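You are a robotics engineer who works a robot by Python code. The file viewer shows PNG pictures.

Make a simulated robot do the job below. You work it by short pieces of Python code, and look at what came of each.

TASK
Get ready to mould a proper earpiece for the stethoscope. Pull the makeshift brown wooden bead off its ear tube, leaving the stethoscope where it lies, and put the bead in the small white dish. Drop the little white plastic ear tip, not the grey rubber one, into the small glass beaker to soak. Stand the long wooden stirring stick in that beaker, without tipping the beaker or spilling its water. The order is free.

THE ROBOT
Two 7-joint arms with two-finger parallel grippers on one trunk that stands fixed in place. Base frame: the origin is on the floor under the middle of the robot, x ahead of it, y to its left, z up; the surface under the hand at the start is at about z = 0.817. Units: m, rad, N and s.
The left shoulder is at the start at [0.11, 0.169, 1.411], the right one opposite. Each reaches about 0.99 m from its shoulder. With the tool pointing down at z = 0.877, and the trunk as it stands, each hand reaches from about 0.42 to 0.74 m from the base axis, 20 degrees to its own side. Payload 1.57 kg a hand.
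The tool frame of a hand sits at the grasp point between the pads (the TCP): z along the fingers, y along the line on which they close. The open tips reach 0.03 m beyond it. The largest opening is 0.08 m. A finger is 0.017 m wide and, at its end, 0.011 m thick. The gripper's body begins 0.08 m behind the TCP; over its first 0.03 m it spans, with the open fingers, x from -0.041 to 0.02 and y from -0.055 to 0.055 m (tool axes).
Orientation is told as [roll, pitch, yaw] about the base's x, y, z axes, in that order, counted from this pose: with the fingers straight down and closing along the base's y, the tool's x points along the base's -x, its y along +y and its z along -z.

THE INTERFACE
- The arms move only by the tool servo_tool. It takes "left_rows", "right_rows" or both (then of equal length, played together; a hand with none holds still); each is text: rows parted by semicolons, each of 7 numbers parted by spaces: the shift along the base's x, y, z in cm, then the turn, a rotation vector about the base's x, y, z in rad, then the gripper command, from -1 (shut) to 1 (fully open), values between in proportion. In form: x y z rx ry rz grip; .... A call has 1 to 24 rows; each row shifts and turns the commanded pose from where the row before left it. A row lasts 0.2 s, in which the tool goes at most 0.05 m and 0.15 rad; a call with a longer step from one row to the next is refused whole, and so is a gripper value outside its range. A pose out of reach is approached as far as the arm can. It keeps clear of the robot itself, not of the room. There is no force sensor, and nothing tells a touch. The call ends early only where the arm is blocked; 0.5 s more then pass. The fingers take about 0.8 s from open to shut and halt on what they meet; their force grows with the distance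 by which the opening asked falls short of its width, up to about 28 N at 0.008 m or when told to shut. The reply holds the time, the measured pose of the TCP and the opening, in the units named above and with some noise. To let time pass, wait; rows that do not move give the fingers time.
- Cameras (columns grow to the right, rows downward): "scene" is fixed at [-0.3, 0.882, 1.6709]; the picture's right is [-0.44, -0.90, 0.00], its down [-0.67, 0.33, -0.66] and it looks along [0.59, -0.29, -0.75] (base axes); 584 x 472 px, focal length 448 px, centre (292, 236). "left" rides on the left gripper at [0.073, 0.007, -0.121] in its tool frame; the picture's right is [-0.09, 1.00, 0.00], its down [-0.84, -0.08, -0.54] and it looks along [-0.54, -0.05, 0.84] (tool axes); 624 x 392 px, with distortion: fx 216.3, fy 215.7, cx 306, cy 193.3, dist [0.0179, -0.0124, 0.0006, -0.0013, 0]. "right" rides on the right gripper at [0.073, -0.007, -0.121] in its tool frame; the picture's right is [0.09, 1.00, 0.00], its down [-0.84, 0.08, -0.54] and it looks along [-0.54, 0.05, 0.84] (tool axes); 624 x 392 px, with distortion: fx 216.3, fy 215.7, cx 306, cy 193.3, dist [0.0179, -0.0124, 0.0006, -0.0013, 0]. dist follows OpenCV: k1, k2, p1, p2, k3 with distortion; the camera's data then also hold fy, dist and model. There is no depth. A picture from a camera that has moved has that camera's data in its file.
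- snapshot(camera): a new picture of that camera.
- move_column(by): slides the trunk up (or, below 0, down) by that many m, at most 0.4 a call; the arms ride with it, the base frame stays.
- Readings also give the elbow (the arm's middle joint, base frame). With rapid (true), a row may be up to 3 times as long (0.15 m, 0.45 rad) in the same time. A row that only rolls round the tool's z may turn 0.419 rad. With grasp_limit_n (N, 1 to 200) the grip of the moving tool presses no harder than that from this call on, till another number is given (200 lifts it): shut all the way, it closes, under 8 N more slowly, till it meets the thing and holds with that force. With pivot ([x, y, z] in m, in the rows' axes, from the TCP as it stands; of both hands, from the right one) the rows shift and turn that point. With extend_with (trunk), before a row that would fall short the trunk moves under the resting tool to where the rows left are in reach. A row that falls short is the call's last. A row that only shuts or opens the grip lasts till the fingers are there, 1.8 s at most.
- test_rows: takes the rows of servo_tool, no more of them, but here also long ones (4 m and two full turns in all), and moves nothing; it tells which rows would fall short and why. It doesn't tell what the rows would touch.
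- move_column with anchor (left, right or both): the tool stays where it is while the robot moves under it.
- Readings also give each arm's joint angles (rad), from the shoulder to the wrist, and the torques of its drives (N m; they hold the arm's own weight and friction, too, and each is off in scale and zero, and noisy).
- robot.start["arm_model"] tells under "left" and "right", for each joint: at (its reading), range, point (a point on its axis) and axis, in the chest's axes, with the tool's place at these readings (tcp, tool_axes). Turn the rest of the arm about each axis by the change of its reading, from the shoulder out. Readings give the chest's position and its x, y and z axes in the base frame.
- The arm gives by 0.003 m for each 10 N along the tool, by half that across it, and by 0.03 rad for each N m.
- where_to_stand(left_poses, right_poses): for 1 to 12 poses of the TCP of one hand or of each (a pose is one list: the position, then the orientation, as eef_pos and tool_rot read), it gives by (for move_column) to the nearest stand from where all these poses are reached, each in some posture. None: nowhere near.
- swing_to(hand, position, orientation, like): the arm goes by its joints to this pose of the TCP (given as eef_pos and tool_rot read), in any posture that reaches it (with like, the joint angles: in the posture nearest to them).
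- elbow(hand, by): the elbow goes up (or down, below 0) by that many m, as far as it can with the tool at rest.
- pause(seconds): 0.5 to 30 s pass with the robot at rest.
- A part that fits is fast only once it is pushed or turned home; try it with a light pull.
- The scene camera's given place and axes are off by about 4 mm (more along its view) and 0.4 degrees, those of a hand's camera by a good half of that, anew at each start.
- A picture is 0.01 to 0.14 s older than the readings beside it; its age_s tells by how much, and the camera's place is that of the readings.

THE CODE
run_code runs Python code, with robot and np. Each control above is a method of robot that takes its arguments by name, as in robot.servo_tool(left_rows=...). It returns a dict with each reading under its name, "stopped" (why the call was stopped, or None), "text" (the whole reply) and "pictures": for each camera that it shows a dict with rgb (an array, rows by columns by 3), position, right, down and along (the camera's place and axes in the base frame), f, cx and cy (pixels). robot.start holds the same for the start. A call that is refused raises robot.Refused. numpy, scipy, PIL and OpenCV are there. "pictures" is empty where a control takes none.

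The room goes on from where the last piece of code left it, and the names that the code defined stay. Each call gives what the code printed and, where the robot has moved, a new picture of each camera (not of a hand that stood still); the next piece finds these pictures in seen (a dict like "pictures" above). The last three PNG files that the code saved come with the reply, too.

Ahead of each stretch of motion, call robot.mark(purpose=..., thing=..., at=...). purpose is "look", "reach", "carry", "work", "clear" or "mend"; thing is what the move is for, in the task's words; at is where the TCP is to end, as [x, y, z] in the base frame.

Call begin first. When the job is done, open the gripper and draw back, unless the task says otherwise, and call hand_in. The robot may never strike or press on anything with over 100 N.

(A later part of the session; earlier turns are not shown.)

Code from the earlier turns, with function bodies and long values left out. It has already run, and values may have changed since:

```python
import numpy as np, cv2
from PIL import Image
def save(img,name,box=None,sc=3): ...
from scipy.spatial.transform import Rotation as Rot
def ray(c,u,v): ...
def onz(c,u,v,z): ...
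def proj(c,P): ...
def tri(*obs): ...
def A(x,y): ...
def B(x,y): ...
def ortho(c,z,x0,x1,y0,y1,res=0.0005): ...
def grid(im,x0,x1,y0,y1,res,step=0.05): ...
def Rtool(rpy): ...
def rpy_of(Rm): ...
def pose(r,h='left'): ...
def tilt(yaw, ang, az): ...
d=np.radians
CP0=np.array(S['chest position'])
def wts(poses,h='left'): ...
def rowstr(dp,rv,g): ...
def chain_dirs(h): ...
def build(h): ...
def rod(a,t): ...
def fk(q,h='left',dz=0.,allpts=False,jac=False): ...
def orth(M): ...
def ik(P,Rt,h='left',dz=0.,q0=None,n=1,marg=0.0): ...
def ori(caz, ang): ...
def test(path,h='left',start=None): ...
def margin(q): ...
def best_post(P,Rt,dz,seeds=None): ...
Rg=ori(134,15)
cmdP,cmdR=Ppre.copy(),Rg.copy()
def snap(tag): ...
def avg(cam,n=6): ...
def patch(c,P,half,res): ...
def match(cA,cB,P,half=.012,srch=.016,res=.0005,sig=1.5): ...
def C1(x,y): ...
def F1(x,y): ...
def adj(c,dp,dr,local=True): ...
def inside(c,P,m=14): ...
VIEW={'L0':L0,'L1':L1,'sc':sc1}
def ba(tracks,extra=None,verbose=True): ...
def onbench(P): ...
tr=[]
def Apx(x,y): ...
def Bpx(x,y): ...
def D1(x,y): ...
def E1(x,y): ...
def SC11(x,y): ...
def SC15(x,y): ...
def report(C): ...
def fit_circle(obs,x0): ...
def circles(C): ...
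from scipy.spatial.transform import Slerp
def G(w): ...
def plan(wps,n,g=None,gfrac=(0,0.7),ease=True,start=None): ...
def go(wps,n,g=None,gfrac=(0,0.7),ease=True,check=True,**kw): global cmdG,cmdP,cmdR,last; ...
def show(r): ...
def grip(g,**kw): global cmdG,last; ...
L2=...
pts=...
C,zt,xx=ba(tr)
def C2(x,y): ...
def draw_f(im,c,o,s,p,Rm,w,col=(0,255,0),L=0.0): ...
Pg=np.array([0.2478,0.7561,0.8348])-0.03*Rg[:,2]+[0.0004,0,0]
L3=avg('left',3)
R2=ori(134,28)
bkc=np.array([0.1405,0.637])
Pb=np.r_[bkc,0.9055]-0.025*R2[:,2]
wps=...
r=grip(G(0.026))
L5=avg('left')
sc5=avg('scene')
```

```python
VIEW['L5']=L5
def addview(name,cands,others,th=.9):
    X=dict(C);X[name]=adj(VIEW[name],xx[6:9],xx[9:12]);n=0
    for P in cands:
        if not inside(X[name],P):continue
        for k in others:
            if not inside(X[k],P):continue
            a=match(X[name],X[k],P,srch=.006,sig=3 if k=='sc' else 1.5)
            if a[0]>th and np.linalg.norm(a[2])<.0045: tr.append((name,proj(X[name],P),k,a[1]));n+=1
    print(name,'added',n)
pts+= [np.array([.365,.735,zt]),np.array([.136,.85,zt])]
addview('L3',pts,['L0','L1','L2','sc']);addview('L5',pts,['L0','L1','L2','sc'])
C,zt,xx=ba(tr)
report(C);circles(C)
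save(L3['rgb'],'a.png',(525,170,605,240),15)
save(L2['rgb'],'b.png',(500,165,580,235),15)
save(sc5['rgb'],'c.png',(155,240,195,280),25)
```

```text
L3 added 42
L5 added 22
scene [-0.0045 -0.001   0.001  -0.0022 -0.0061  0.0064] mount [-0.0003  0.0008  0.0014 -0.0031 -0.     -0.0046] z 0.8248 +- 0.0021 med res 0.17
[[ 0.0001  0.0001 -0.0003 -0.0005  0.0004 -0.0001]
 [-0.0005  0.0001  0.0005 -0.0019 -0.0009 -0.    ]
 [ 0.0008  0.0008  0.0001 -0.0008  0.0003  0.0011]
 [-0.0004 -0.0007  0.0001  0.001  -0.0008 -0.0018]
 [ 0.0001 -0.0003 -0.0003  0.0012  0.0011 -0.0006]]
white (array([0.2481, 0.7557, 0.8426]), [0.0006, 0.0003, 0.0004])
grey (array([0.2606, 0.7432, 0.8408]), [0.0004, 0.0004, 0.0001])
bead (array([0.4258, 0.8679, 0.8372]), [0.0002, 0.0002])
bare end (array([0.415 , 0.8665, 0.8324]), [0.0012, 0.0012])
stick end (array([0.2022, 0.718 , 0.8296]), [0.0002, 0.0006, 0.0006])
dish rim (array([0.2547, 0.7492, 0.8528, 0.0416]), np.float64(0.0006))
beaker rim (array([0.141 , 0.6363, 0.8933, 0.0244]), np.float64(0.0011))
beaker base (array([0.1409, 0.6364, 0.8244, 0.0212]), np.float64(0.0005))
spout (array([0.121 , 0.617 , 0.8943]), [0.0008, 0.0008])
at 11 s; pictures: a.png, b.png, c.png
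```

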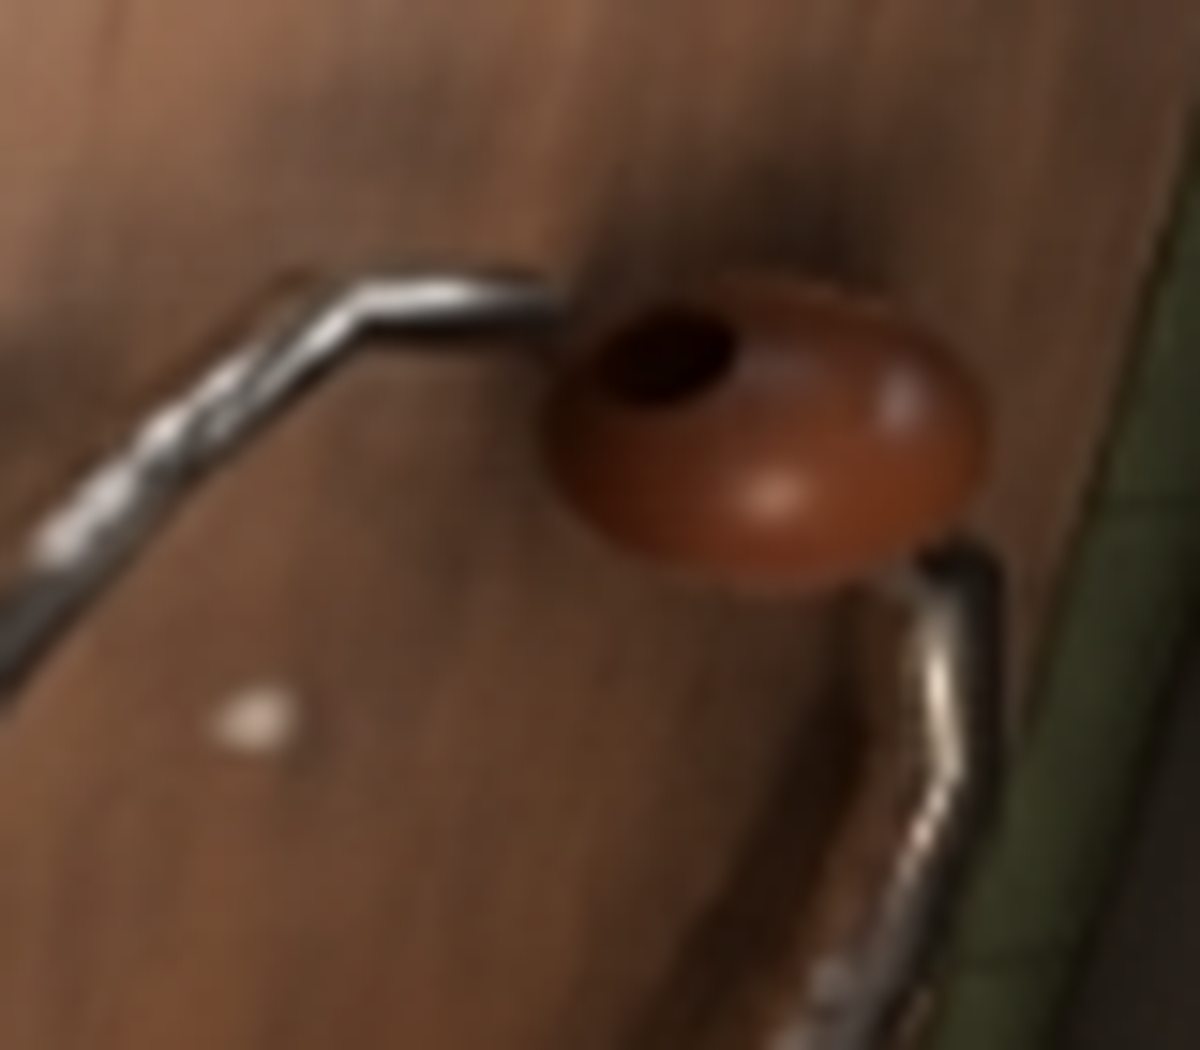

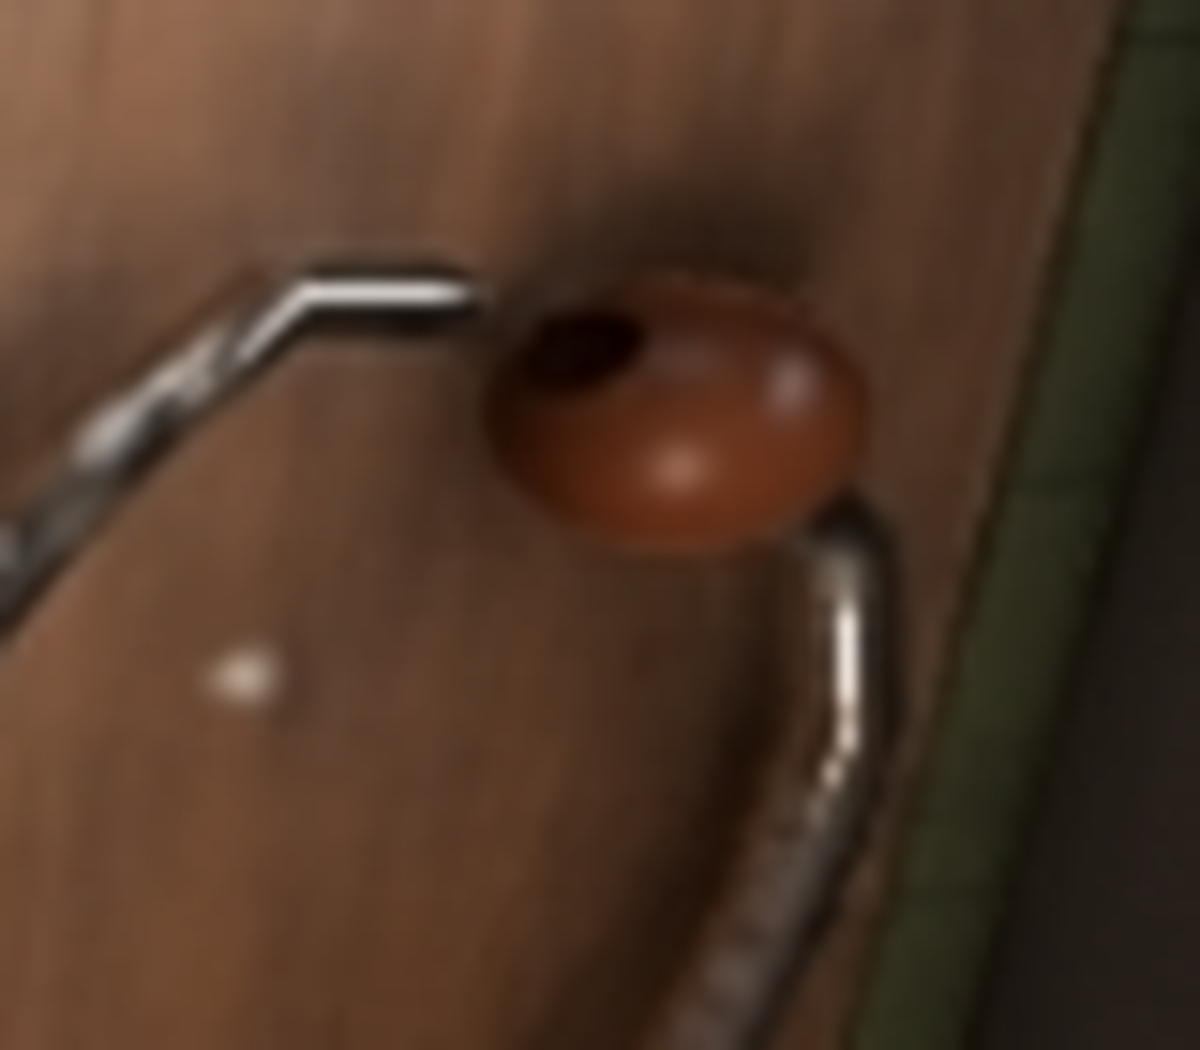

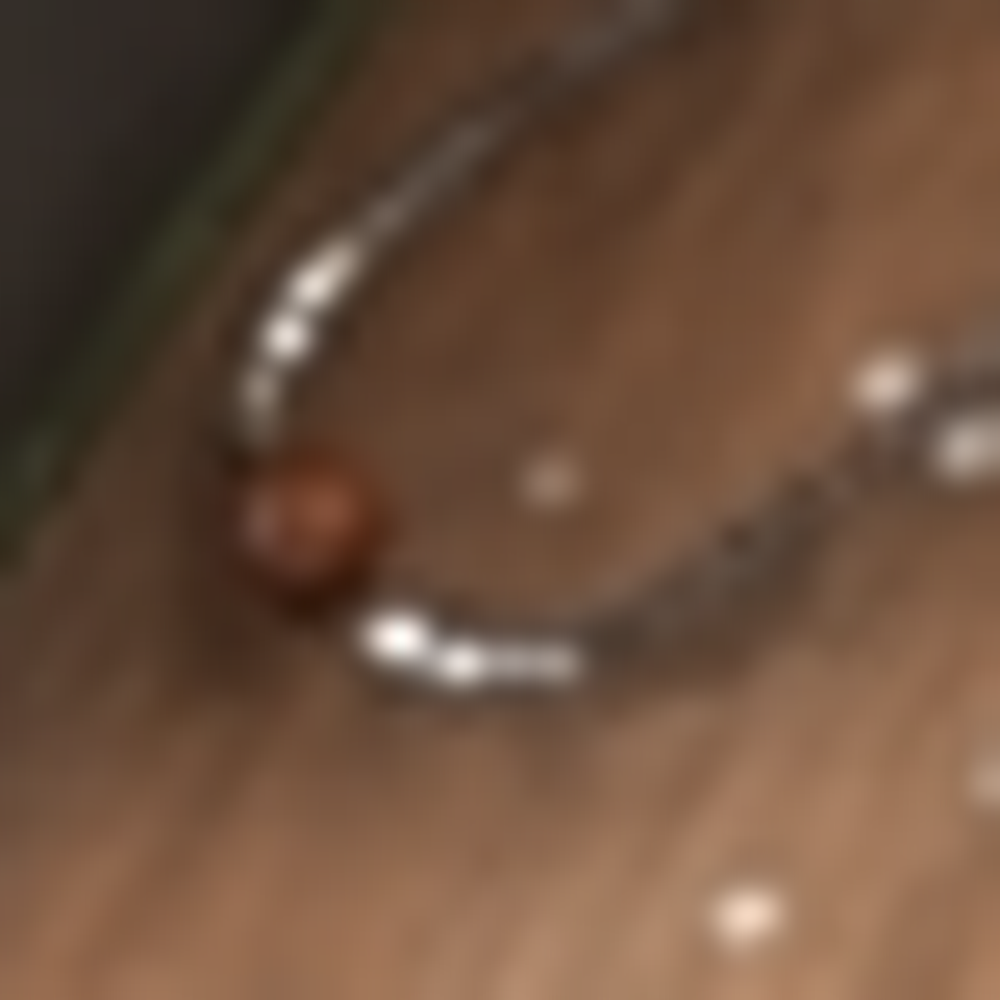

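```python
def H3(x,y): return (525+x/15-.5,170+y/15-.5)
def H2(x,y): return (500+x/15-.5,165+y/15-.5)
def HS(x,y): return (155+x/25-.5,240+y/25-.5)
B0,e=tri((C['L3'],*H3(762,435)),(C['L2'],*H2(675,415)),(C['L1'],*D1(675,277)),(C['sc'],*HS(308,528)));print('bead',B0,e)
for c,t,b in[(C['L3'],H3(765,280),H3(765,592)),(C['L2'],H2(677,275),H2(677,555))]:
    print('dia',np.linalg.norm(ray(c,*t)[1]-ray(c,*b)[1])*np.linalg.norm(c['position']-B0))
def axis_from(c,cen,hole,rad=0.0075):
    o,dc=ray(c,*cen);Bc=o+dc*np.linalg.norm(B0-o);_,dh=ray(c,*hole)
    t=dh@(Bc-o);h2=rad**2-(np.linalg.norm(Bc-o)**2-t*t);P=o+dh*(t-np.sqrt(h2));a=(P-Bc)/rad
    return a.round(3),np.degrees(np.arctan2(a[1],a[0])).round(1),np.degrees(np.arcsin(a[2])).round(1)
print(axis_from(C['L3'],H3(762,435),H3(668,358)));print(axis_from(C['L2'],H2(675,415),H2(583,352)));print(axis_from(C['L1'],D1(675,277),D1(622,243)))
print('bare end',tri((C['L3'],*H3(560,310)),(C['L2'],*H2(480,300)),(C['L1'],*D1(557,212)),(C['sc'],*HS(365,625))))
print('near bend',tri((C['L3'],*H3(360,308)),(C['L2'],*H2(303,303)),(C['L1'],*D1(462,212)),(C['sc'],*HS(450,665))))
print('far bend1',tri((C['L3'],*H3(950,580)),(C['L2'],*H2(847,540)),(C['L1'],*D1(770,345)),(C['sc'],*HS(258,420))))
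print('far bend2',tri((C['L3'],*H3(960,770)),(C['L2'],*H2(860,750)),(C['L1'],*D1(780,455)),(C['sc'],*HS(305,290))))
# cash box and others
def Fs(x,y): return (x/2-.5,y/2-.5)
print('box foot near',onz(C['sc'],*Fs(273,561),.818),'far foot',onz(C['sc'],*Fs(359,440),.818))
for z in (.92,.93,.94,.95): print(z,onz(C['sc'],*Fs(243,501),z).round(3),onz(C['sc'],*Fs(343,372),z).round(3))
def tube_h(ca,pa,cb,poly):
    out=[]
    for uv in pa:
        best=None
        for z in np.arange(.82,.88,.0005):
            P=onz(ca,*uv,z);q=proj(cb,P);dd=1e9
            for a,b in zip(poly[:-1],poly[1:]):
                a,b=np.array(a),np.array(b);t=np.clip((q-a)@(b-a)/((b-a)@(b-a)),0,1);dd=min(dd,np.linalg.norm(a+t*(b-a)-q))
            if best is None or dd<best[0]:best=(dd,P)
        out.append(best[1]);print('   ',best[1].round(4),round(best[0],2))
    return np.array(out)
def S7(x,y): return (150+x/7-.5,175+y/7-.5)
def J2(x,y): return (470+x/7-.5,160+y/7-.5)
print('near tube');nearT=tube_h(C['L2'],[J2(350,178),J2(260,237),J2(205,295),J2(140,395),J2(80,505),J2(20,615)],C['sc'],[S7(*p) for p in[(150,636),(195,640),(225,620),(260,595),(330,540),(385,493),(460,425),(520,370),(600,285)]])
print('far tube');farT=tube_h(C['L2'],[J2(605,380),J2(545,510),J2(460,640),J2(350,815),J2(250,980),J2(130,1165)],C['sc'],[S7(*p) for p in[(108,570),(115,545),(130,525),(180,485),(250,430),(320,375),(365,335),(430,288),(500,238)]])
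print('jar lid',fit_circle([(C['sc'],[Apx(*p) for p in[(113,600),(205,518),(290,585),(200,668)]]),(C['L0'],[Bpx(*p) for p in[(940,190),(1030,293),(1222,80),(1170,210)]]),(C['L1'],[F1(*p) for p in[(1030,162),(880,70),(1160,112)]])],[.22,.87,.94,.04]))
print('chest',tri((C['sc'],*S7(328,330)),(C['L2'],*J2(255,1080))))
print('junction',tri((C['sc'],*S7(628,218)),(C['L0'],*Bpx(475,772))))
```

```text
bead [0.4277 0.8684 0.8345] [0.0004, 0.0002, 0.0003, 0.0006]
dia 0.016269349280776856
dia 0.016540868009007267
(array([-0.994, -0.107, -0.03 ]), np.float64(-173.8), np.float64(-1.7))
(array([-0.988, -0.155, -0.026]), np.float64(-171.1), np.float64(-1.5))
(array([-0.986, -0.162, -0.026]), np.float64(-170.7), np.float64(-1.5))
bare end (array([0.4153, 0.8664, 0.832 ]), [0.0001, 0.0003, 0.001, 0.0012])
near bend (array([0.4086, 0.8604, 0.8305]), [0.0002, 0.0002, 0.0011, 0.001])
far bend1 (array([0.4399, 0.8693, 0.8372]), [0.0005, 0.0004, 0.0004, 0.001])
far bend2 (array([0.4494, 0.8618, 0.8397]), [0.0023, 0.0003, 0.0004, 0.0027])
box foot near [0.41885626 0.94850118 0.818     ] far foot [0.5628505  0.80116178 0.818     ]
0.92 [0.428 0.951 0.92 ] [0.582 0.795 0.92 ]
0.93 [0.419 0.951 0.93 ] [0.57  0.796 0.93 ]
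0.94 [0.409 0.95  0.94 ] [0.559 0.797 0.94 ]
0.95 [0.399 0.949 0.95 ] [0.547 0.799 0.95 ]
near tube
    [0.3826 0.8489 0.8585] 0.0
    [0.4038 0.8469 0.8335] 0.01
    [0.4129 0.8402 0.825 ] 0.01
    [0.4166 0.8252 0.827 ] 0.02
    [0.4202 0.8091 0.831 ] 0.01
    [0.4249 0.7929 0.834 ] 0.0
far tube
    [0.4535 0.8633 0.835 ] 0.02
    [0.4642 0.8476 0.835 ] 0.01
    [0.4731 0.8289 0.835 ] 0.01
    [0.4838 0.8021 0.837 ] 0.01
    [0.4929 0.7757 0.8405] 0.0
    [0.5092 0.7429 0.8405] 0.04
jar lid (array([0.2248, 0.8675, 0.9408, 0.0373]), np.float64(0.0012))
chest (array([0.5195, 0.7647, 0.8338]), [0.0004, 0.0004])
junction (array([0.5074, 0.6511, 0.8516]), [0.0013, 0.0013])
at 11 s; pictures: none, as the robot has not moved
```

```python
B0=np.array([0.427,0.868,0.8345])
jar=np.array([0.2248,0.8675])
def jar_clear(P,Rt,pts):
    # distance of arm axis points to jar cylinder (r .05 up to z .915, lid r .038 up to .941)
    def dist(Q):
        h=np.hypot(*(Q[:2]-jar));return min(np.hypot(max(h-.038,0),max(Q[2]-.941,0)),np.hypot(max(h-.062,0),max(Q[2]-.912,0)))
    arm=min(dist(Q) for Q in list(pts[8:])+[P-0.13*Rt[:,2]])-0.045
    body=min(dist(P+Rt@[x,y,z]) for x in(-.041,.02) for y in(-.058,.058) for z in(-.08,-.13))
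    return round(arm,3),round(body,3)
for dz in (-.15,-.2,-.25):
    for psi in (25,30,35,40,45):
        out=[]
        for ang in (40,45,50,55,60):
            Rt=ori(psi,ang);P=B0-0.0245*Rt[:,2]
            e,q=ik(P+0.012*np.array([np.cos(1.15),np.sin(1.15),0]),Rt,dz=dz,q0=np.array([1.35,.42,-.1,.1,-.6,-.3,-2.5]),marg=.03)
            out.append('%d:%s'%(ang,('%.3f'%e) if e>5e-4 else str(jar_clear(P,Rt,fk(ik(P,Rt,dz=dz,q0=q)[1],dz=dz,allpts=True)[2])).replace('np.float64','')))
        print(dz,psi,out,q.round(2))
```

```text
-0.15 25 ['40:0.029', '45:0.023', '50:0.019', '55:0.016', '60:0.014'] [ 1.38  0.47  0.03 -0.02 -2.03  0.3  -1.51]
-0.15 30 ['40:0.021', '45:0.015', '50:0.009', '55:0.005', '60:0.003'] [ 1.37  0.47  0.03 -0.02 -2.04  0.28 -1.46]
-0.15 35 ['40:0.078', '45:0.007', '50:((0.022), (0.0))', '55:((0.016), (0.0))', '60:((0.01), (0.0))'] [ 1.48  0.53 -0.07 -0.13 -1.8   0.21 -1.7 ]
-0.15 40 ['40:0.065', '45:0.060', '50:((0.031), (0.01))', '55:((0.027), (0.01))', '60:((0.024), (0.01))'] [ 1.56  0.56 -0.16 -0.18 -1.53  0.16 -1.88]
-0.15 45 ['40:0.052', '45:0.046', '50:0.041', '55:0.036', '60:((0.036), (0.023))'] [ 1.64  0.58 -0.25 -0.2  -1.26  0.12 -2.03]
-0.2 25 ['40:0.108', '45:0.018', '50:0.013', '55:0.009', '60:0.006'] [ 1.39  0.5   0.03 -0.02 -2.09  0.33 -1.42]
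-0.2 30 ['40:0.095', '45:0.090', '50:0.003', '55:((0.005), (0.0))', '60:((-0.003), (0.0))'] [ 1.49  0.56 -0.06 -0.11 -1.95  0.26 -1.56]
-0.2 35 ['40:0.081', '45:0.076', '50:0.072', '55:((0.016), (0.0))', '60:((0.01), (0.0))'] [ 1.57  0.59 -0.15 -0.18 -1.72  0.2  -1.71]
-0.2 40 ['40:0.067', '45:0.062', '50:0.057', '55:0.053', '60:((0.024), (0.01))'] [ 1.67  0.61 -0.25 -0.2  -1.49  0.16 -1.79]
-0.2 45 ['40:0.053', '45:0.047', '50:0.042', '55:0.038', '60:0.034'] [ 2.06  0.55 -0.58 -0.1  -0.15 -0.04 -2.97]
-0.25 25 ['40:0.113', '45:0.109', '50:0.105', '55:0.005', '60:0.001'] [ 1.4   0.53  0.03 -0.03 -2.14  0.35 -1.34]
-0.25 30 ['40:0.099', '45:0.094', '50:0.090', '55:0.087', '60:((-0.003), (0.0))'] [ 1.57  0.61 -0.12 -0.15 -1.92  0.26 -1.53]
-0.25 35 ['40:0.084', '45:0.079', '50:0.075', '55:0.071', '60:0.068'] [ 2.09  0.58 -0.61 -0.09 -0.12 -0.05 -2.97]
-0.25 40 ['40:0.069', '45:0.064', '50:0.060', '55:0.056', '60:0.052'] [ 2.1   0.58 -0.61 -0.08 -0.09 -0.07 -2.97]
-0.25 45 ['40:0.055', '45:0.049', '50:0.044', '55:0.040', '60:0.036'] [ 2.11  0.57 -0.61 -0.07 -0.06 -0.09 -2.97]
at 11 s; pictures: none, as the robot has not moved
```

```python
qflip=np.array([1.35,.47,0.0,0.03,-2.3,.3,-1.3])
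for dz in (-.15,-.2,-.23):
    for psi in (30,35,40,45):
        out=[]
        for ang in (40,44,48,52,56):
            Rt=ori(psi,ang);P=B0-0.0245*Rt[:,2]
            e,q=ik(P+0.03*np.array([np.cos(1.15),np.sin(1.15),0]),Rt,dz=dz,q0=qflip,marg=.03)
            e2,q2=ik(P,Rt,dz=dz,q0=qflip,marg=.03)
            out.append('%d: slack %.3f jar %s'%(ang,0.03-e if e2<5e-4 else -e2,str(jar_clear(P,Rt,fk(q2,dz=dz,allpts=True)[2])).replace('np.float64','').replace('(','').replace(')','')))
        print(dz,psi,out,q2.round(2))
bx=(0.15,0.55,0.68,1.0)
Image.fromarray(grid(ortho(C['L1'],0.826,*bx,0.0004),*bx,0.0004,0.05)).save('a.png')
Image.fromarray(grid(ortho(C['L0'],0.905,*bx,0.0004),*bx,0.0004,0.05)).save('b.png')
Image.fromarray(grid(ortho(C['sc'],0.905,*bx,0.0004),*bx,0.0004,0.05)).save('c.png')
```

```text
-0.15 30 ['40: slack -0.013 jar 0.031, 0.014', '44: slack -0.007 jar 0.023, 0.005', '48: slack -0.003 jar 0.016, 0.0', '52: slack 0.010 jar 0.01, 0.0', '56: slack 0.012 jar 0.003, 0.0'] [ 1.4   0.43 -0.    0.06 -2.27  0.33 -1.17]
-0.15 35 ['40: slack -0.006 jar 0.037, 0.015', '44: slack 0.009 jar 0.03, 0.006', '48: slack 0.014 jar 0.024, 0.0', '52: slack 0.019 jar 0.019, 0.0', '56: slack 0.022 jar 0.014, 0.0'] [ 1.3   0.38  0.05  0.13 -2.35  0.34 -0.96]
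-0.15 40 ['40: slack 0.009 jar 0.044, 0.02', '44: slack 0.016 jar 0.038, 0.013', '48: slack 0.022 jar 0.033, 0.011', '52: slack 0.027 jar 0.029, 0.01', '56: slack 0.030 jar 0.026, 0.01'] [ 1.2   0.35  0.1   0.17 -2.4   0.34 -0.79]
-0.15 45 ['40: slack 0.014 jar 0.051, 0.028', '44: slack 0.022 jar 0.047, 0.023', '48: slack 0.029 jar 0.042, 0.023', '52: slack 0.030 jar 0.039, 0.023', '56: slack 0.030 jar 0.037, 0.023'] [ 1.12  0.33  0.14  0.2  -2.46  0.33 -0.63]
-0.2 30 ['40: slack -0.009 jar 0.031, 0.014', '44: slack -0.003 jar 0.023, 0.005', '48: slack 0.012 jar 0.016, 0.0', '52: slack 0.016 jar 0.01, 0.0', '56: slack 0.020 jar 0.003, 0.0'] [ 1.37  0.42  0.02  0.12 -2.34  0.38 -0.99]
-0.2 35 ['40: slack -0.002 jar 0.037, 0.015', '44: slack 0.014 jar 0.03, 0.006', '48: slack 0.020 jar 0.024, 0.0', '52: slack 0.026 jar 0.019, 0.0', '56: slack 0.030 jar 0.014, 0.0'] [ 1.26  0.39  0.09  0.17 -2.38  0.39 -0.83]
-0.2 40 ['40: slack 0.013 jar 0.044, 0.02', '44: slack 0.021 jar 0.038, 0.013', '48: slack 0.028 jar 0.033, 0.011', '52: slack 0.030 jar 0.029, 0.01', '56: slack 0.030 jar 0.026, 0.01'] [ 1.17  0.36  0.13  0.21 -2.42  0.38 -0.69]
-0.2 45 ['40: slack 0.019 jar 0.051, 0.028', '44: slack 0.027 jar 0.047, 0.023', '48: slack 0.030 jar 0.042, 0.023', '52: slack 0.030 jar 0.039, 0.023', '56: slack 0.030 jar 0.037, 0.023'] [ 1.1   0.35  0.16  0.23 -2.48  0.37 -0.54]
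-0.23 30 ['40: slack -0.008 jar 0.031, 0.014', '44: slack -0.001 jar 0.023, 0.005', '48: slack 0.014 jar 0.016, 0.0', '52: slack 0.019 jar 0.01, 0.0', '56: slack 0.023 jar 0.003, 0.0'] [ 1.35  0.43  0.04  0.14 -2.36  0.41 -0.93]
-0.23 35 ['40: slack -0.001 jar 0.037, 0.015', '44: slack 0.016 jar 0.03, 0.006', '48: slack 0.022 jar 0.024, 0.0', '52: slack 0.028 jar 0.019, 0.0', '56: slack 0.030 jar 0.014, 0.0'] [ 1.24  0.4   0.1   0.19 -2.38  0.41 -0.78]
-0.23 40 ['40: slack 0.015 jar 0.044, 0.02', '44: slack 0.023 jar 0.038, 0.013', '48: slack 0.030 jar 0.033, 0.011', '52: slack 0.030 jar 0.029, 0.01', '56: slack 0.030 jar 0.026, 0.01'] [ 1.21  0.37  0.11  0.22 -2.47  0.41 -0.63]
-0.23 45 ['40: slack 0.020 jar 0.051, 0.028', '44: slack 0.028 jar 0.047, 0.023', '48: slack 0.030 jar 0.042, 0.023', '52: slack 0.030 jar 0.039, 0.023', '56: slack 0.030 jar 0.037, 0.023'] [ 1.09  0.36  0.18  0.24 -2.48  0.4  -0.5 ]
at 11 s; pictures: a.png, b.png, c.png
```

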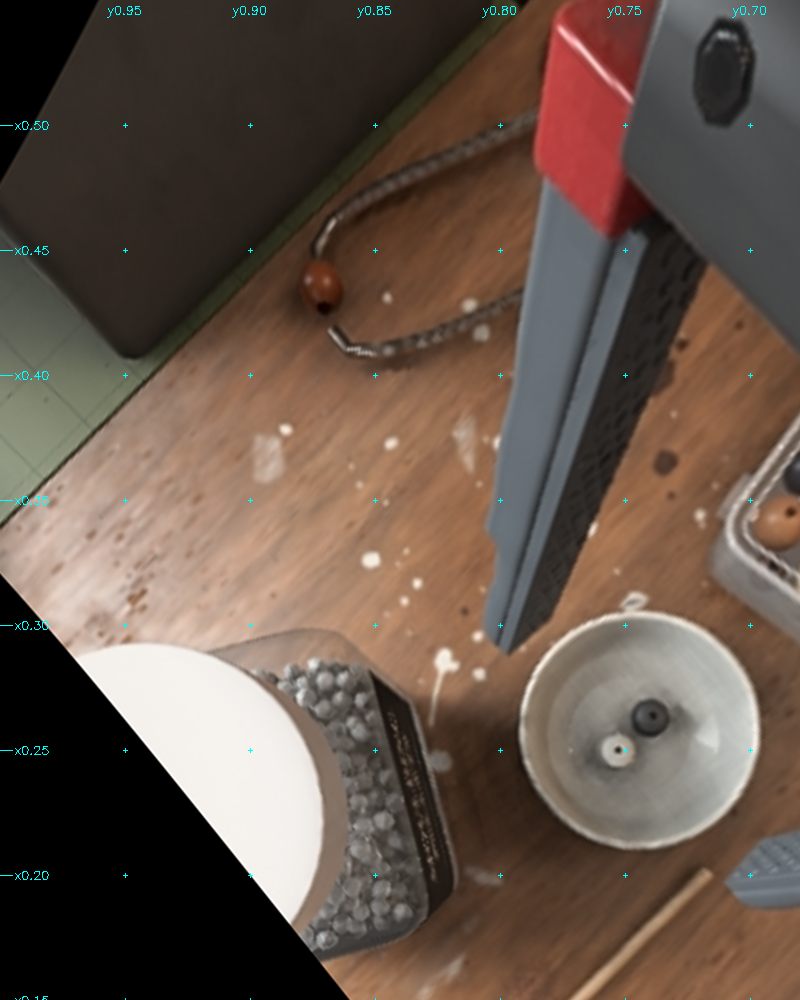

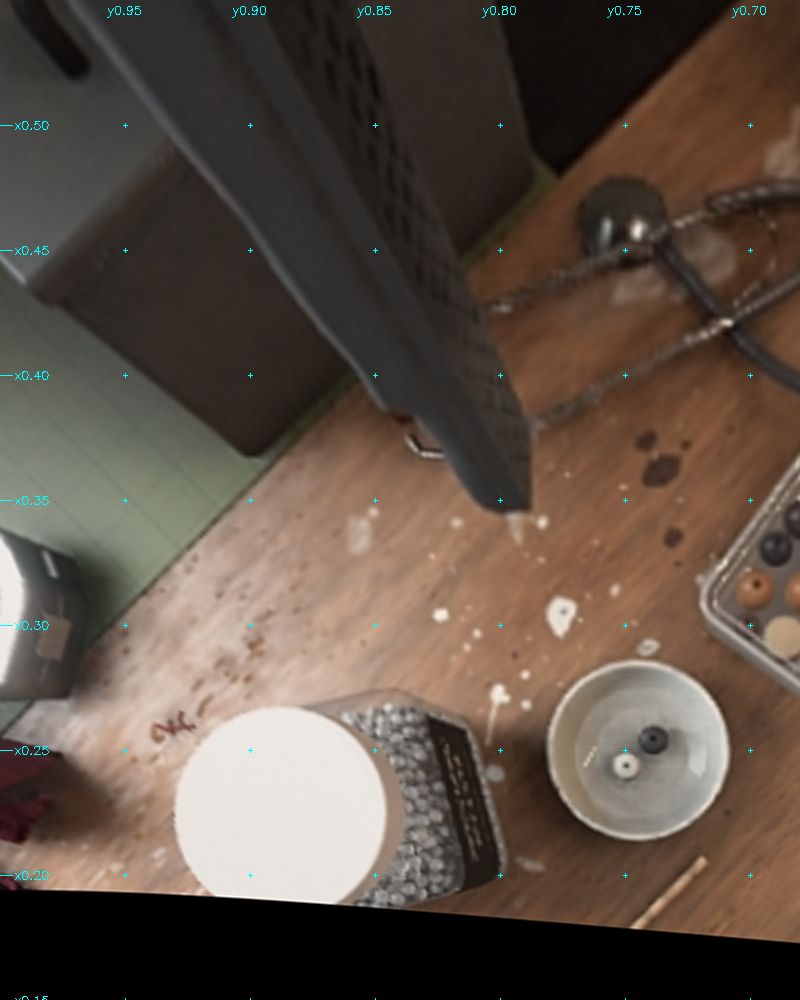

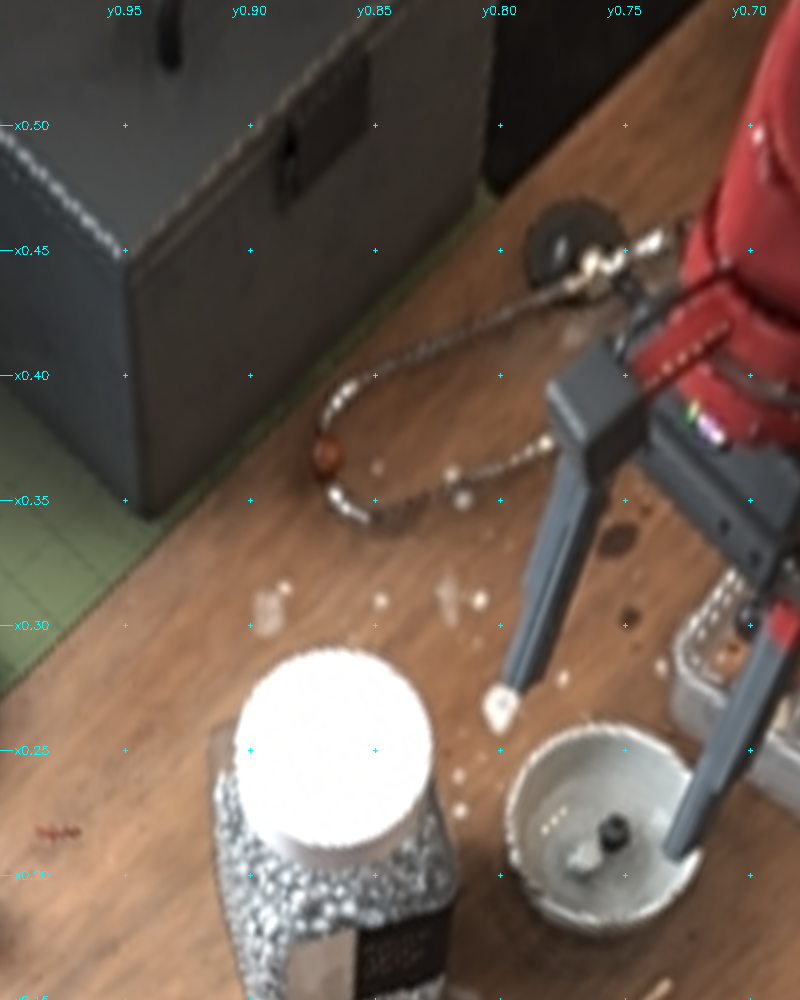

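```python
Rb=ori(38,45)
PbG=B0-Rb@np.array([-0.002,0,0.0245])
PbPre=PbG-0.03*Rb[:,2]+[0,0,0.025]
print(PbG,PbPre)
qn=np.array(last['left_joint angles'])
def path_report(qa,qb,dz=0,n=9):
    for s in np.linspace(0,1,n):
        P,Rt,pts=fk(qa+(qb-qa)*s,dz=dz,allpts=True);T=P+.03*Rt[:,2]
        print('   tip',T.round(3),'dir',Rt[:,2].round(2),'low arm',pts[:,2].min().round(2),'jar',jar_clear(P,Rt,pts)[0])
for nm,P in [('high',PbPre+[0,0,.2]),('mid',np.array([0.36,0.805,0.95])),('mid2',np.array([0.37,0.82,0.97]))]:
    e,q=ik(P,Rb,dz=0,q0=np.array([1.4,.35,-0.05,0.2,-2.2,.35,-1.2]),marg=.1);print(nm,round(e,4),q.round(2))
    path_report(qn,q)
    qq=q
    if nm!='high':
        for dz in(-.05,-.1,-.15,-.2):
            e,qq=ik(P,Rb,dz=dz,q0=qq,marg=.03);print('      dz',dz,round(e,4),qq.round(2))
```

```text
[0.41446283 0.85820489 0.85323833] [0.39774659 0.84514473 0.89945153]
high 0.0 [ 1.3   0.43  0.04  0.2  -2.65  0.49 -0.59]
   tip [0.137 0.638 0.903] dir [-0.32  0.33 -0.89] low arm 1.05 jar 0.215
   tip [0.084 0.738 1.04 ] dir [-0.59  0.63 -0.5 ] low arm 1.06 jar 0.222
   tip [0.101 0.8   1.207] dir [-0.6   0.8   0.01] low arm 1.07 jar 0.264
   tip [0.189 0.826 1.347] dir [-0.36  0.82  0.44] low arm 1.08 jar 0.315
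   tip [0.318 0.834 1.414] dir [0.06 0.77 0.64] low arm 1.09 jar 0.322
   tip [0.44  0.843 1.393] dir [0.48 0.71 0.52] low arm 1.11 jar 0.315
   tip [0.506 0.86  1.303] dir [0.73 0.66 0.16] low arm 1.13 jar 0.31
   tip [0.495 0.873 1.184] dir [ 0.75  0.59 -0.3 ] low arm 1.16 jar 0.276
   tip [0.414 0.858 1.078] dir [ 0.56  0.44 -0.71] low arm 1.18 jar 0.221
mid 0.0 [ 1.32  0.29  0.06  0.27 -2.56  0.44 -0.69]
   tip [0.137 0.638 0.903] dir [-0.32  0.33 -0.89] low arm 1.05 jar 0.215
   tip [0.074 0.723 1.015] dir [-0.59  0.6  -0.54] low arm 1.05 jar 0.218
   tip [0.075 0.781 1.154] dir [-0.64  0.76 -0.07] low arm 1.05 jar 0.24
   tip [0.145 0.814 1.27 ] dir [-0.43  0.83  0.34] low arm 1.05 jar 0.267
   tip [0.26  0.832 1.324] dir [-0.05  0.83  0.55] low arm 1.05 jar 0.277
   tip [0.376 0.845 1.295] dir [0.37 0.8  0.47] low arm 1.05 jar 0.259
   tip [0.448 0.853 1.194] dir [0.65 0.74 0.15] low arm 1.06 jar 0.223
   tip [0.448 0.848 1.057] dir [ 0.71  0.63 -0.3 ] low arm 1.07 jar 0.161
   tip [0.377 0.818 0.929] dir [ 0.56  0.44 -0.71] low arm 1.06 jar 0.095
      dz -0.05 0.0 [ 1.32  0.31  0.07  0.3  -2.56  0.49 -0.61]
      dz -0.1 0.0 [ 1.32  0.33  0.08  0.31 -2.55  0.53 -0.54]
      dz -0.15 0.0 [ 1.32  0.36  0.08  0.32 -2.54  0.57 -0.49]
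      dz -0.2 0.0 [ 1.32  0.39  0.08  0.32 -2.54  0.6  -0.45]
mid2 0.0 [ 1.31  0.32  0.05  0.24 -2.58  0.44 -0.69]
   tip [0.137 0.638 0.903] dir [-0.32  0.33 -0.89] low arm 1.05 jar 0.215
   tip [0.077 0.726 1.018] dir [-0.59  0.6  -0.53] low arm 1.05 jar 0.217
   tip [0.083 0.786 1.16 ] dir [-0.63  0.77 -0.06] low arm 1.05 jar 0.241
   tip [0.157 0.821 1.278] dir [-0.42  0.84  0.35] low arm 1.05 jar 0.271
   tip [0.274 0.84  1.333] dir [-0.03  0.83  0.55] low arm 1.06 jar 0.281
   tip [0.39  0.853 1.305] dir [0.38 0.8  0.47] low arm 1.06 jar 0.264
   tip [0.461 0.863 1.206] dir [0.66 0.74 0.14] low arm 1.07 jar 0.233
   tip [0.459 0.861 1.073] dir [ 0.71  0.63 -0.3 ] low arm 1.09 jar 0.173
   tip [0.387 0.833 0.949] dir [ 0.56  0.44 -0.71] low arm 1.08 jar 0.105
      dz -0.05 0.0 [ 1.31  0.34  0.06  0.27 -2.58  0.48 -0.61]
      dz -0.1 0.0 [ 1.31  0.36  0.07  0.28 -2.58  0.52 -0.55]
      dz -0.15 0.0 [ 1.31  0.39  0.07  0.29 -2.58  0.56 -0.51]
      dz -0.2 0.0 [ 1.31  0.43  0.07  0.28 -2.58  0.58 -0.48]
at 11 s; pictures: none, as the robot has not moved
```

```python
Rb=tilt(d(38),d(44),d(38))
PbG=B0-Rb@np.array([0.002,0,0.0245])
print('grasp',PbG,'cam',PbG+Rb@[.073,.007,-.121])
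Pmid=np.array([0.38,0.828,0.94])
qq=np.array(last['left_joint angles'])
Rh=Slerp([0,1],Rot.from_matrix([cmdR,Rb]))
wps=[(cmdP+[0.025,0.03,0.018],Rh(.08).as_matrix()),(np.array([0.27,0.74,0.955]),Rh(.55).as_matrix()),(Pmid,Rb)]
rows,poses=plan(wps,18)
for P,Rt in poses:
    e,qq=ik(P,Rt,q0=qq,marg=.02)
print(e,qq.round(2))
for dz in(-.05,-.1,-.15,-.2):
    e,qq=ik(Pmid,Rb,dz=dz,q0=qq,marg=.03);print('      dz',dz,round(e,4),qq.round(2))
e,qq=ik(PbG,Rb,dz=-.2,q0=qq,marg=.03);print(e,qq.round(2))
print(robot.test_rows(left_rows=';'.join(rows))['text'])
```

```text
grasp [0.41472244 0.85840772 0.85351314] cam [0.30279775 0.77984569 0.8898432 ]
1.999475941275226e-06 [ 1.67  0.36 -0.21  0.14  0.29 -0.36 -0.74]
      dz -0.05 0.0 [ 1.72  0.36 -0.26  0.18  0.22 -0.41 -0.66]
      dz -0.1 0.0 [ 1.75  0.38 -0.29  0.2   0.19 -0.45 -0.6 ]
      dz -0.15 0.0 [ 1.77  0.41 -0.31  0.2   0.2  -0.48 -0.54]
      dz -0.2 0.0 [ 1.77  0.45 -0.31  0.2   0.25 -0.51 -0.48]
2.551534342733449e-05 [ 1.5   0.47 -0.13  0.09  0.39 -0.38 -0.64]
every row is in reach
at 11 s; pictures: scene
```

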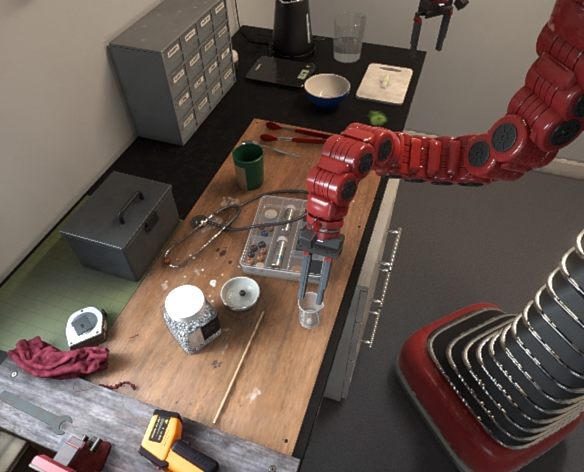

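```python
robot.mark(purpose='reach',thing='brown wooden bead',at=PbG.round(3).tolist())
r=go(wps,18,g=G(0.027))
r=robot.move_column(by=-0.19,anchor='left');last=r;print(r['text']);show(r)
L6=avg('left');sc6=avg('scene');r6=r
save(L6['rgb'],'a.png',None,2.5)
```

```text
t 15.4 stopped None pos [0.3788 0.8296 0.9396] err mm [-1.2  1.6 -0.4] rot err [-0.     0.005 -0.003] w 0.0266 
 q [1.843, 0.389, -0.323, 0.079, 0.248, -0.312, -0.74] tau [-1.08, 13.66, -2.98, 5.25, 0.56, 0.35, 0.03] chest [0.0035, 0.0023, 1.3291]
time_s: 18.9
left_eef_pos: [0.3793, 0.8295, 0.9397]
left_tool_rot: [0.005, -0.766, 0.657]
left_grip_width: 0.0266
left_joint angles: [1.902, 0.464, -0.386, 0.164, 0.23, -0.471, -0.476]
left_joint torques: [-1.17, 13.63, -1.12, 5.26, 0.54, 0.64, 0.09]
left_elbow: [0.1606, 0.5505, 1.0592]
right_eef_pos: [0.6422, 0.0126, 0.8896]
right_tool_rot: [-0.003, 0.003, -0.001]
right_grip_width: 0.0802
right_joint angles: [0.466, 0.634, -0.518, 0.016, 0.29, -0.599, 0.613]
right_joint torques: [-1.01, 9.6, 3.7, 3.26, -0.08, 0.23, 0.03]
right_elbow: [0.4803, -0.1038, 1.1498]
trunk travel left (down, up): [-0.535, 0.355]
chest position: [0.0021, 0.0013, 1.1339]
chest axes: [[1.0, 0.0, -0.0023], [0.0, 1.0, -0.0017], [0.0023, 0.0017, 1.0]]
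t 18.9 stopped None pos [0.3793 0.8295 0.9397] err mm [-0.7  1.5 -0.3] rot err [ 0.002  0.004 -0.003] w 0.0266 
 q [1.902, 0.464, -0.386, 0.164, 0.23, -0.471, -0.476] tau [-1.17, 13.63, -1.12, 5.26, 0.54, 0.64, 0.09] chest [0.0021, 0.0013, 1.1339]
at 19 s; pictures: scene, right, left, a.png
```

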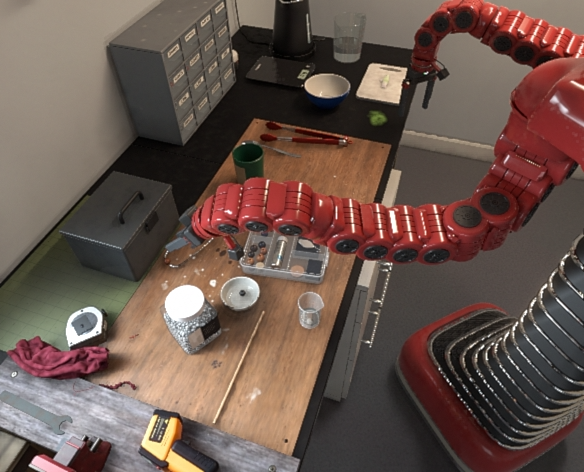

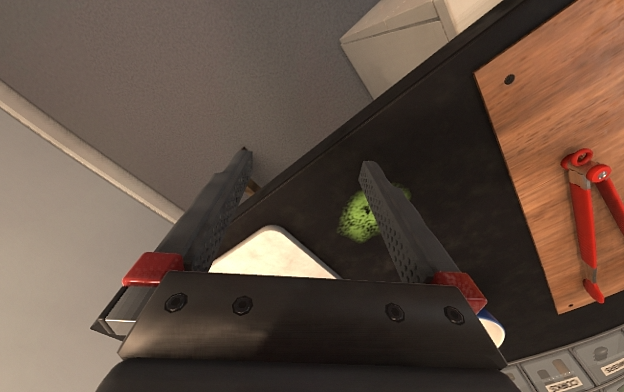

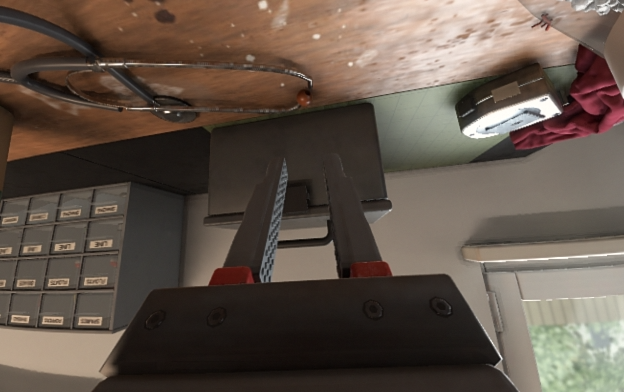

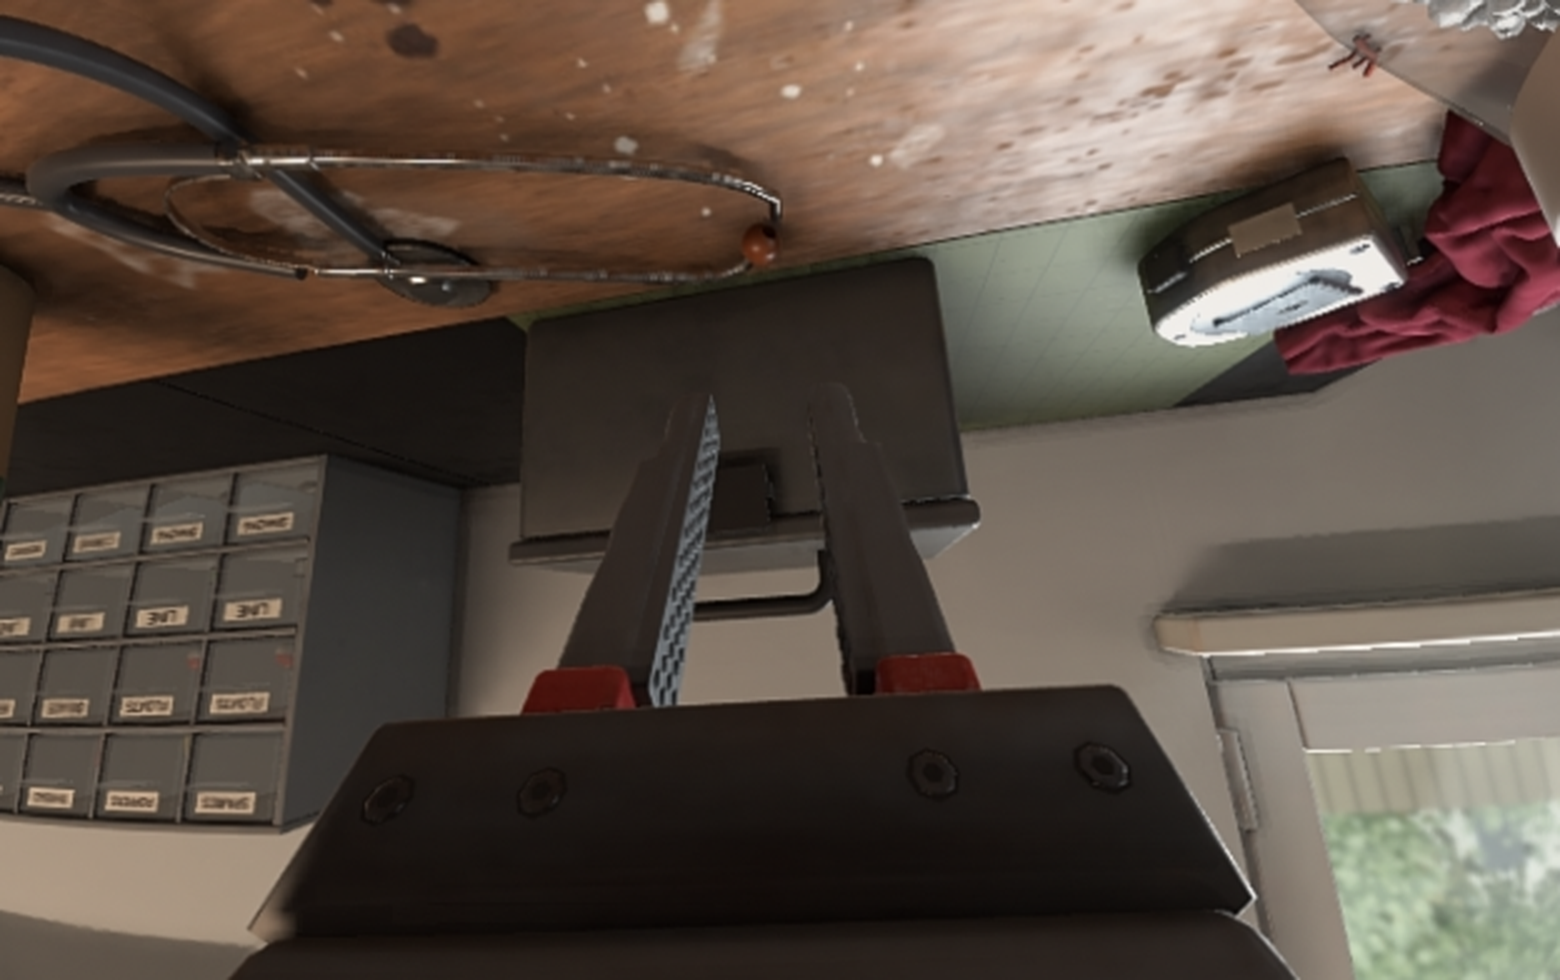

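```python
VIEW['L6']=L6
pts+=[np.array([.427,.845,zt]),np.array([.373,.848,zt]),np.array([.379,.886,zt])]
addview('L6',pts,['L0','L1','L2','L3'],th=.85)
C,zt,xx=ba(tr)
save(L6['rgb'],'a.png',(265,55,345,125),15)
Rb=tilt(d(35),d(45),d(35))@Rot.from_rotvec([0,0,d(4)]).as_matrix();print(Rb.round(3))
PbG=B0-Rb@np.array([0.001,0,0.025])
dzn=last['chest position'][2]-CP0[2]
qq=np.array(last['left_joint angles'])
e,q=ik(PbG,Rb,dz=dzn,q0=qq,marg=.02);P_,R_,ap=fk(q,dz=dzn,allpts=True);print(e,q.round(2));print(ap.round(3))
def dj(Q):
    h=np.hypot(*(Q[:2]-jar));return min(np.hypot(max(h-.038,0),max(Q[2]-.941,0)),np.hypot(max(h-.054,0),max(Q[2]-.912,0)))
print('jar: body',min(dj(PbG+Rb@[x,y,z]) for x in(-.041,.02) for y in(-.058,.058) for z in(-.08,-.13)),'arm',min(dj(Q) for Q in ap[8:])-.045,'cam',PbG+Rb@[.073,.007,-.121])
print(test([(PbG+[0,0,.025]-.015*Rb[:,2],Rb),(PbG,Rb),(PbG+[.004,.006,0],Rb)],start=(cmdP,cmdR)))
```

```text
L6 added 5
scene [-0.0044 -0.0005  0.0022 -0.0029 -0.0055  0.0061] mount [-0.0006  0.0008  0.0036 -0.0023 -0.0005 -0.0048] z 0.8226 +- 0.0016 med res 0.16
[[ 0.     -0.0002 -0.0005  0.0008  0.0003 -0.0004]
 [-0.0004  0.0001  0.0006 -0.0019 -0.0009 -0.    ]
 [ 0.0008  0.0007  0.0001 -0.0008  0.0002  0.001 ]
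 [-0.0004 -0.0007  0.0002  0.001  -0.0009 -0.0019]
 [ 0.0001 -0.0001 -0.0003  0.0006  0.0012 -0.0001]
 [-0.      0.0002  0.0002 -0.0006 -0.0001 -0.    ]]
[[-0.618 -0.532  0.579]
 [-0.347  0.845  0.406]
 [-0.705  0.049 -0.707]]
3.8764813362118925e-05 [ 1.53  0.48 -0.14  0.06  0.48 -0.36 -0.82]
[[0.11  0.17  1.219]
 [0.11  0.17  1.134]
 [0.111 0.196 1.083]
 [0.113 0.244 1.051]
 [0.116 0.301 1.044]
 [0.126 0.357 1.037]
 [0.144 0.411 1.03 ]
 [0.161 0.466 1.027]
 [0.179 0.521 1.027]
 [0.197 0.576 1.03 ]
 [0.214 0.63  1.037]
 [0.23  0.682 1.044]
 [0.257 0.732 1.033]
 [0.289 0.771 1.005]
 [0.323 0.795 0.962]]
jar: body 0.02849167724089682 arm 0.03980346588221528 cam [0.2942267  0.78968704 0.8872952 ]
every row is in reach
at 19 s; pictures: scene, a.png
```

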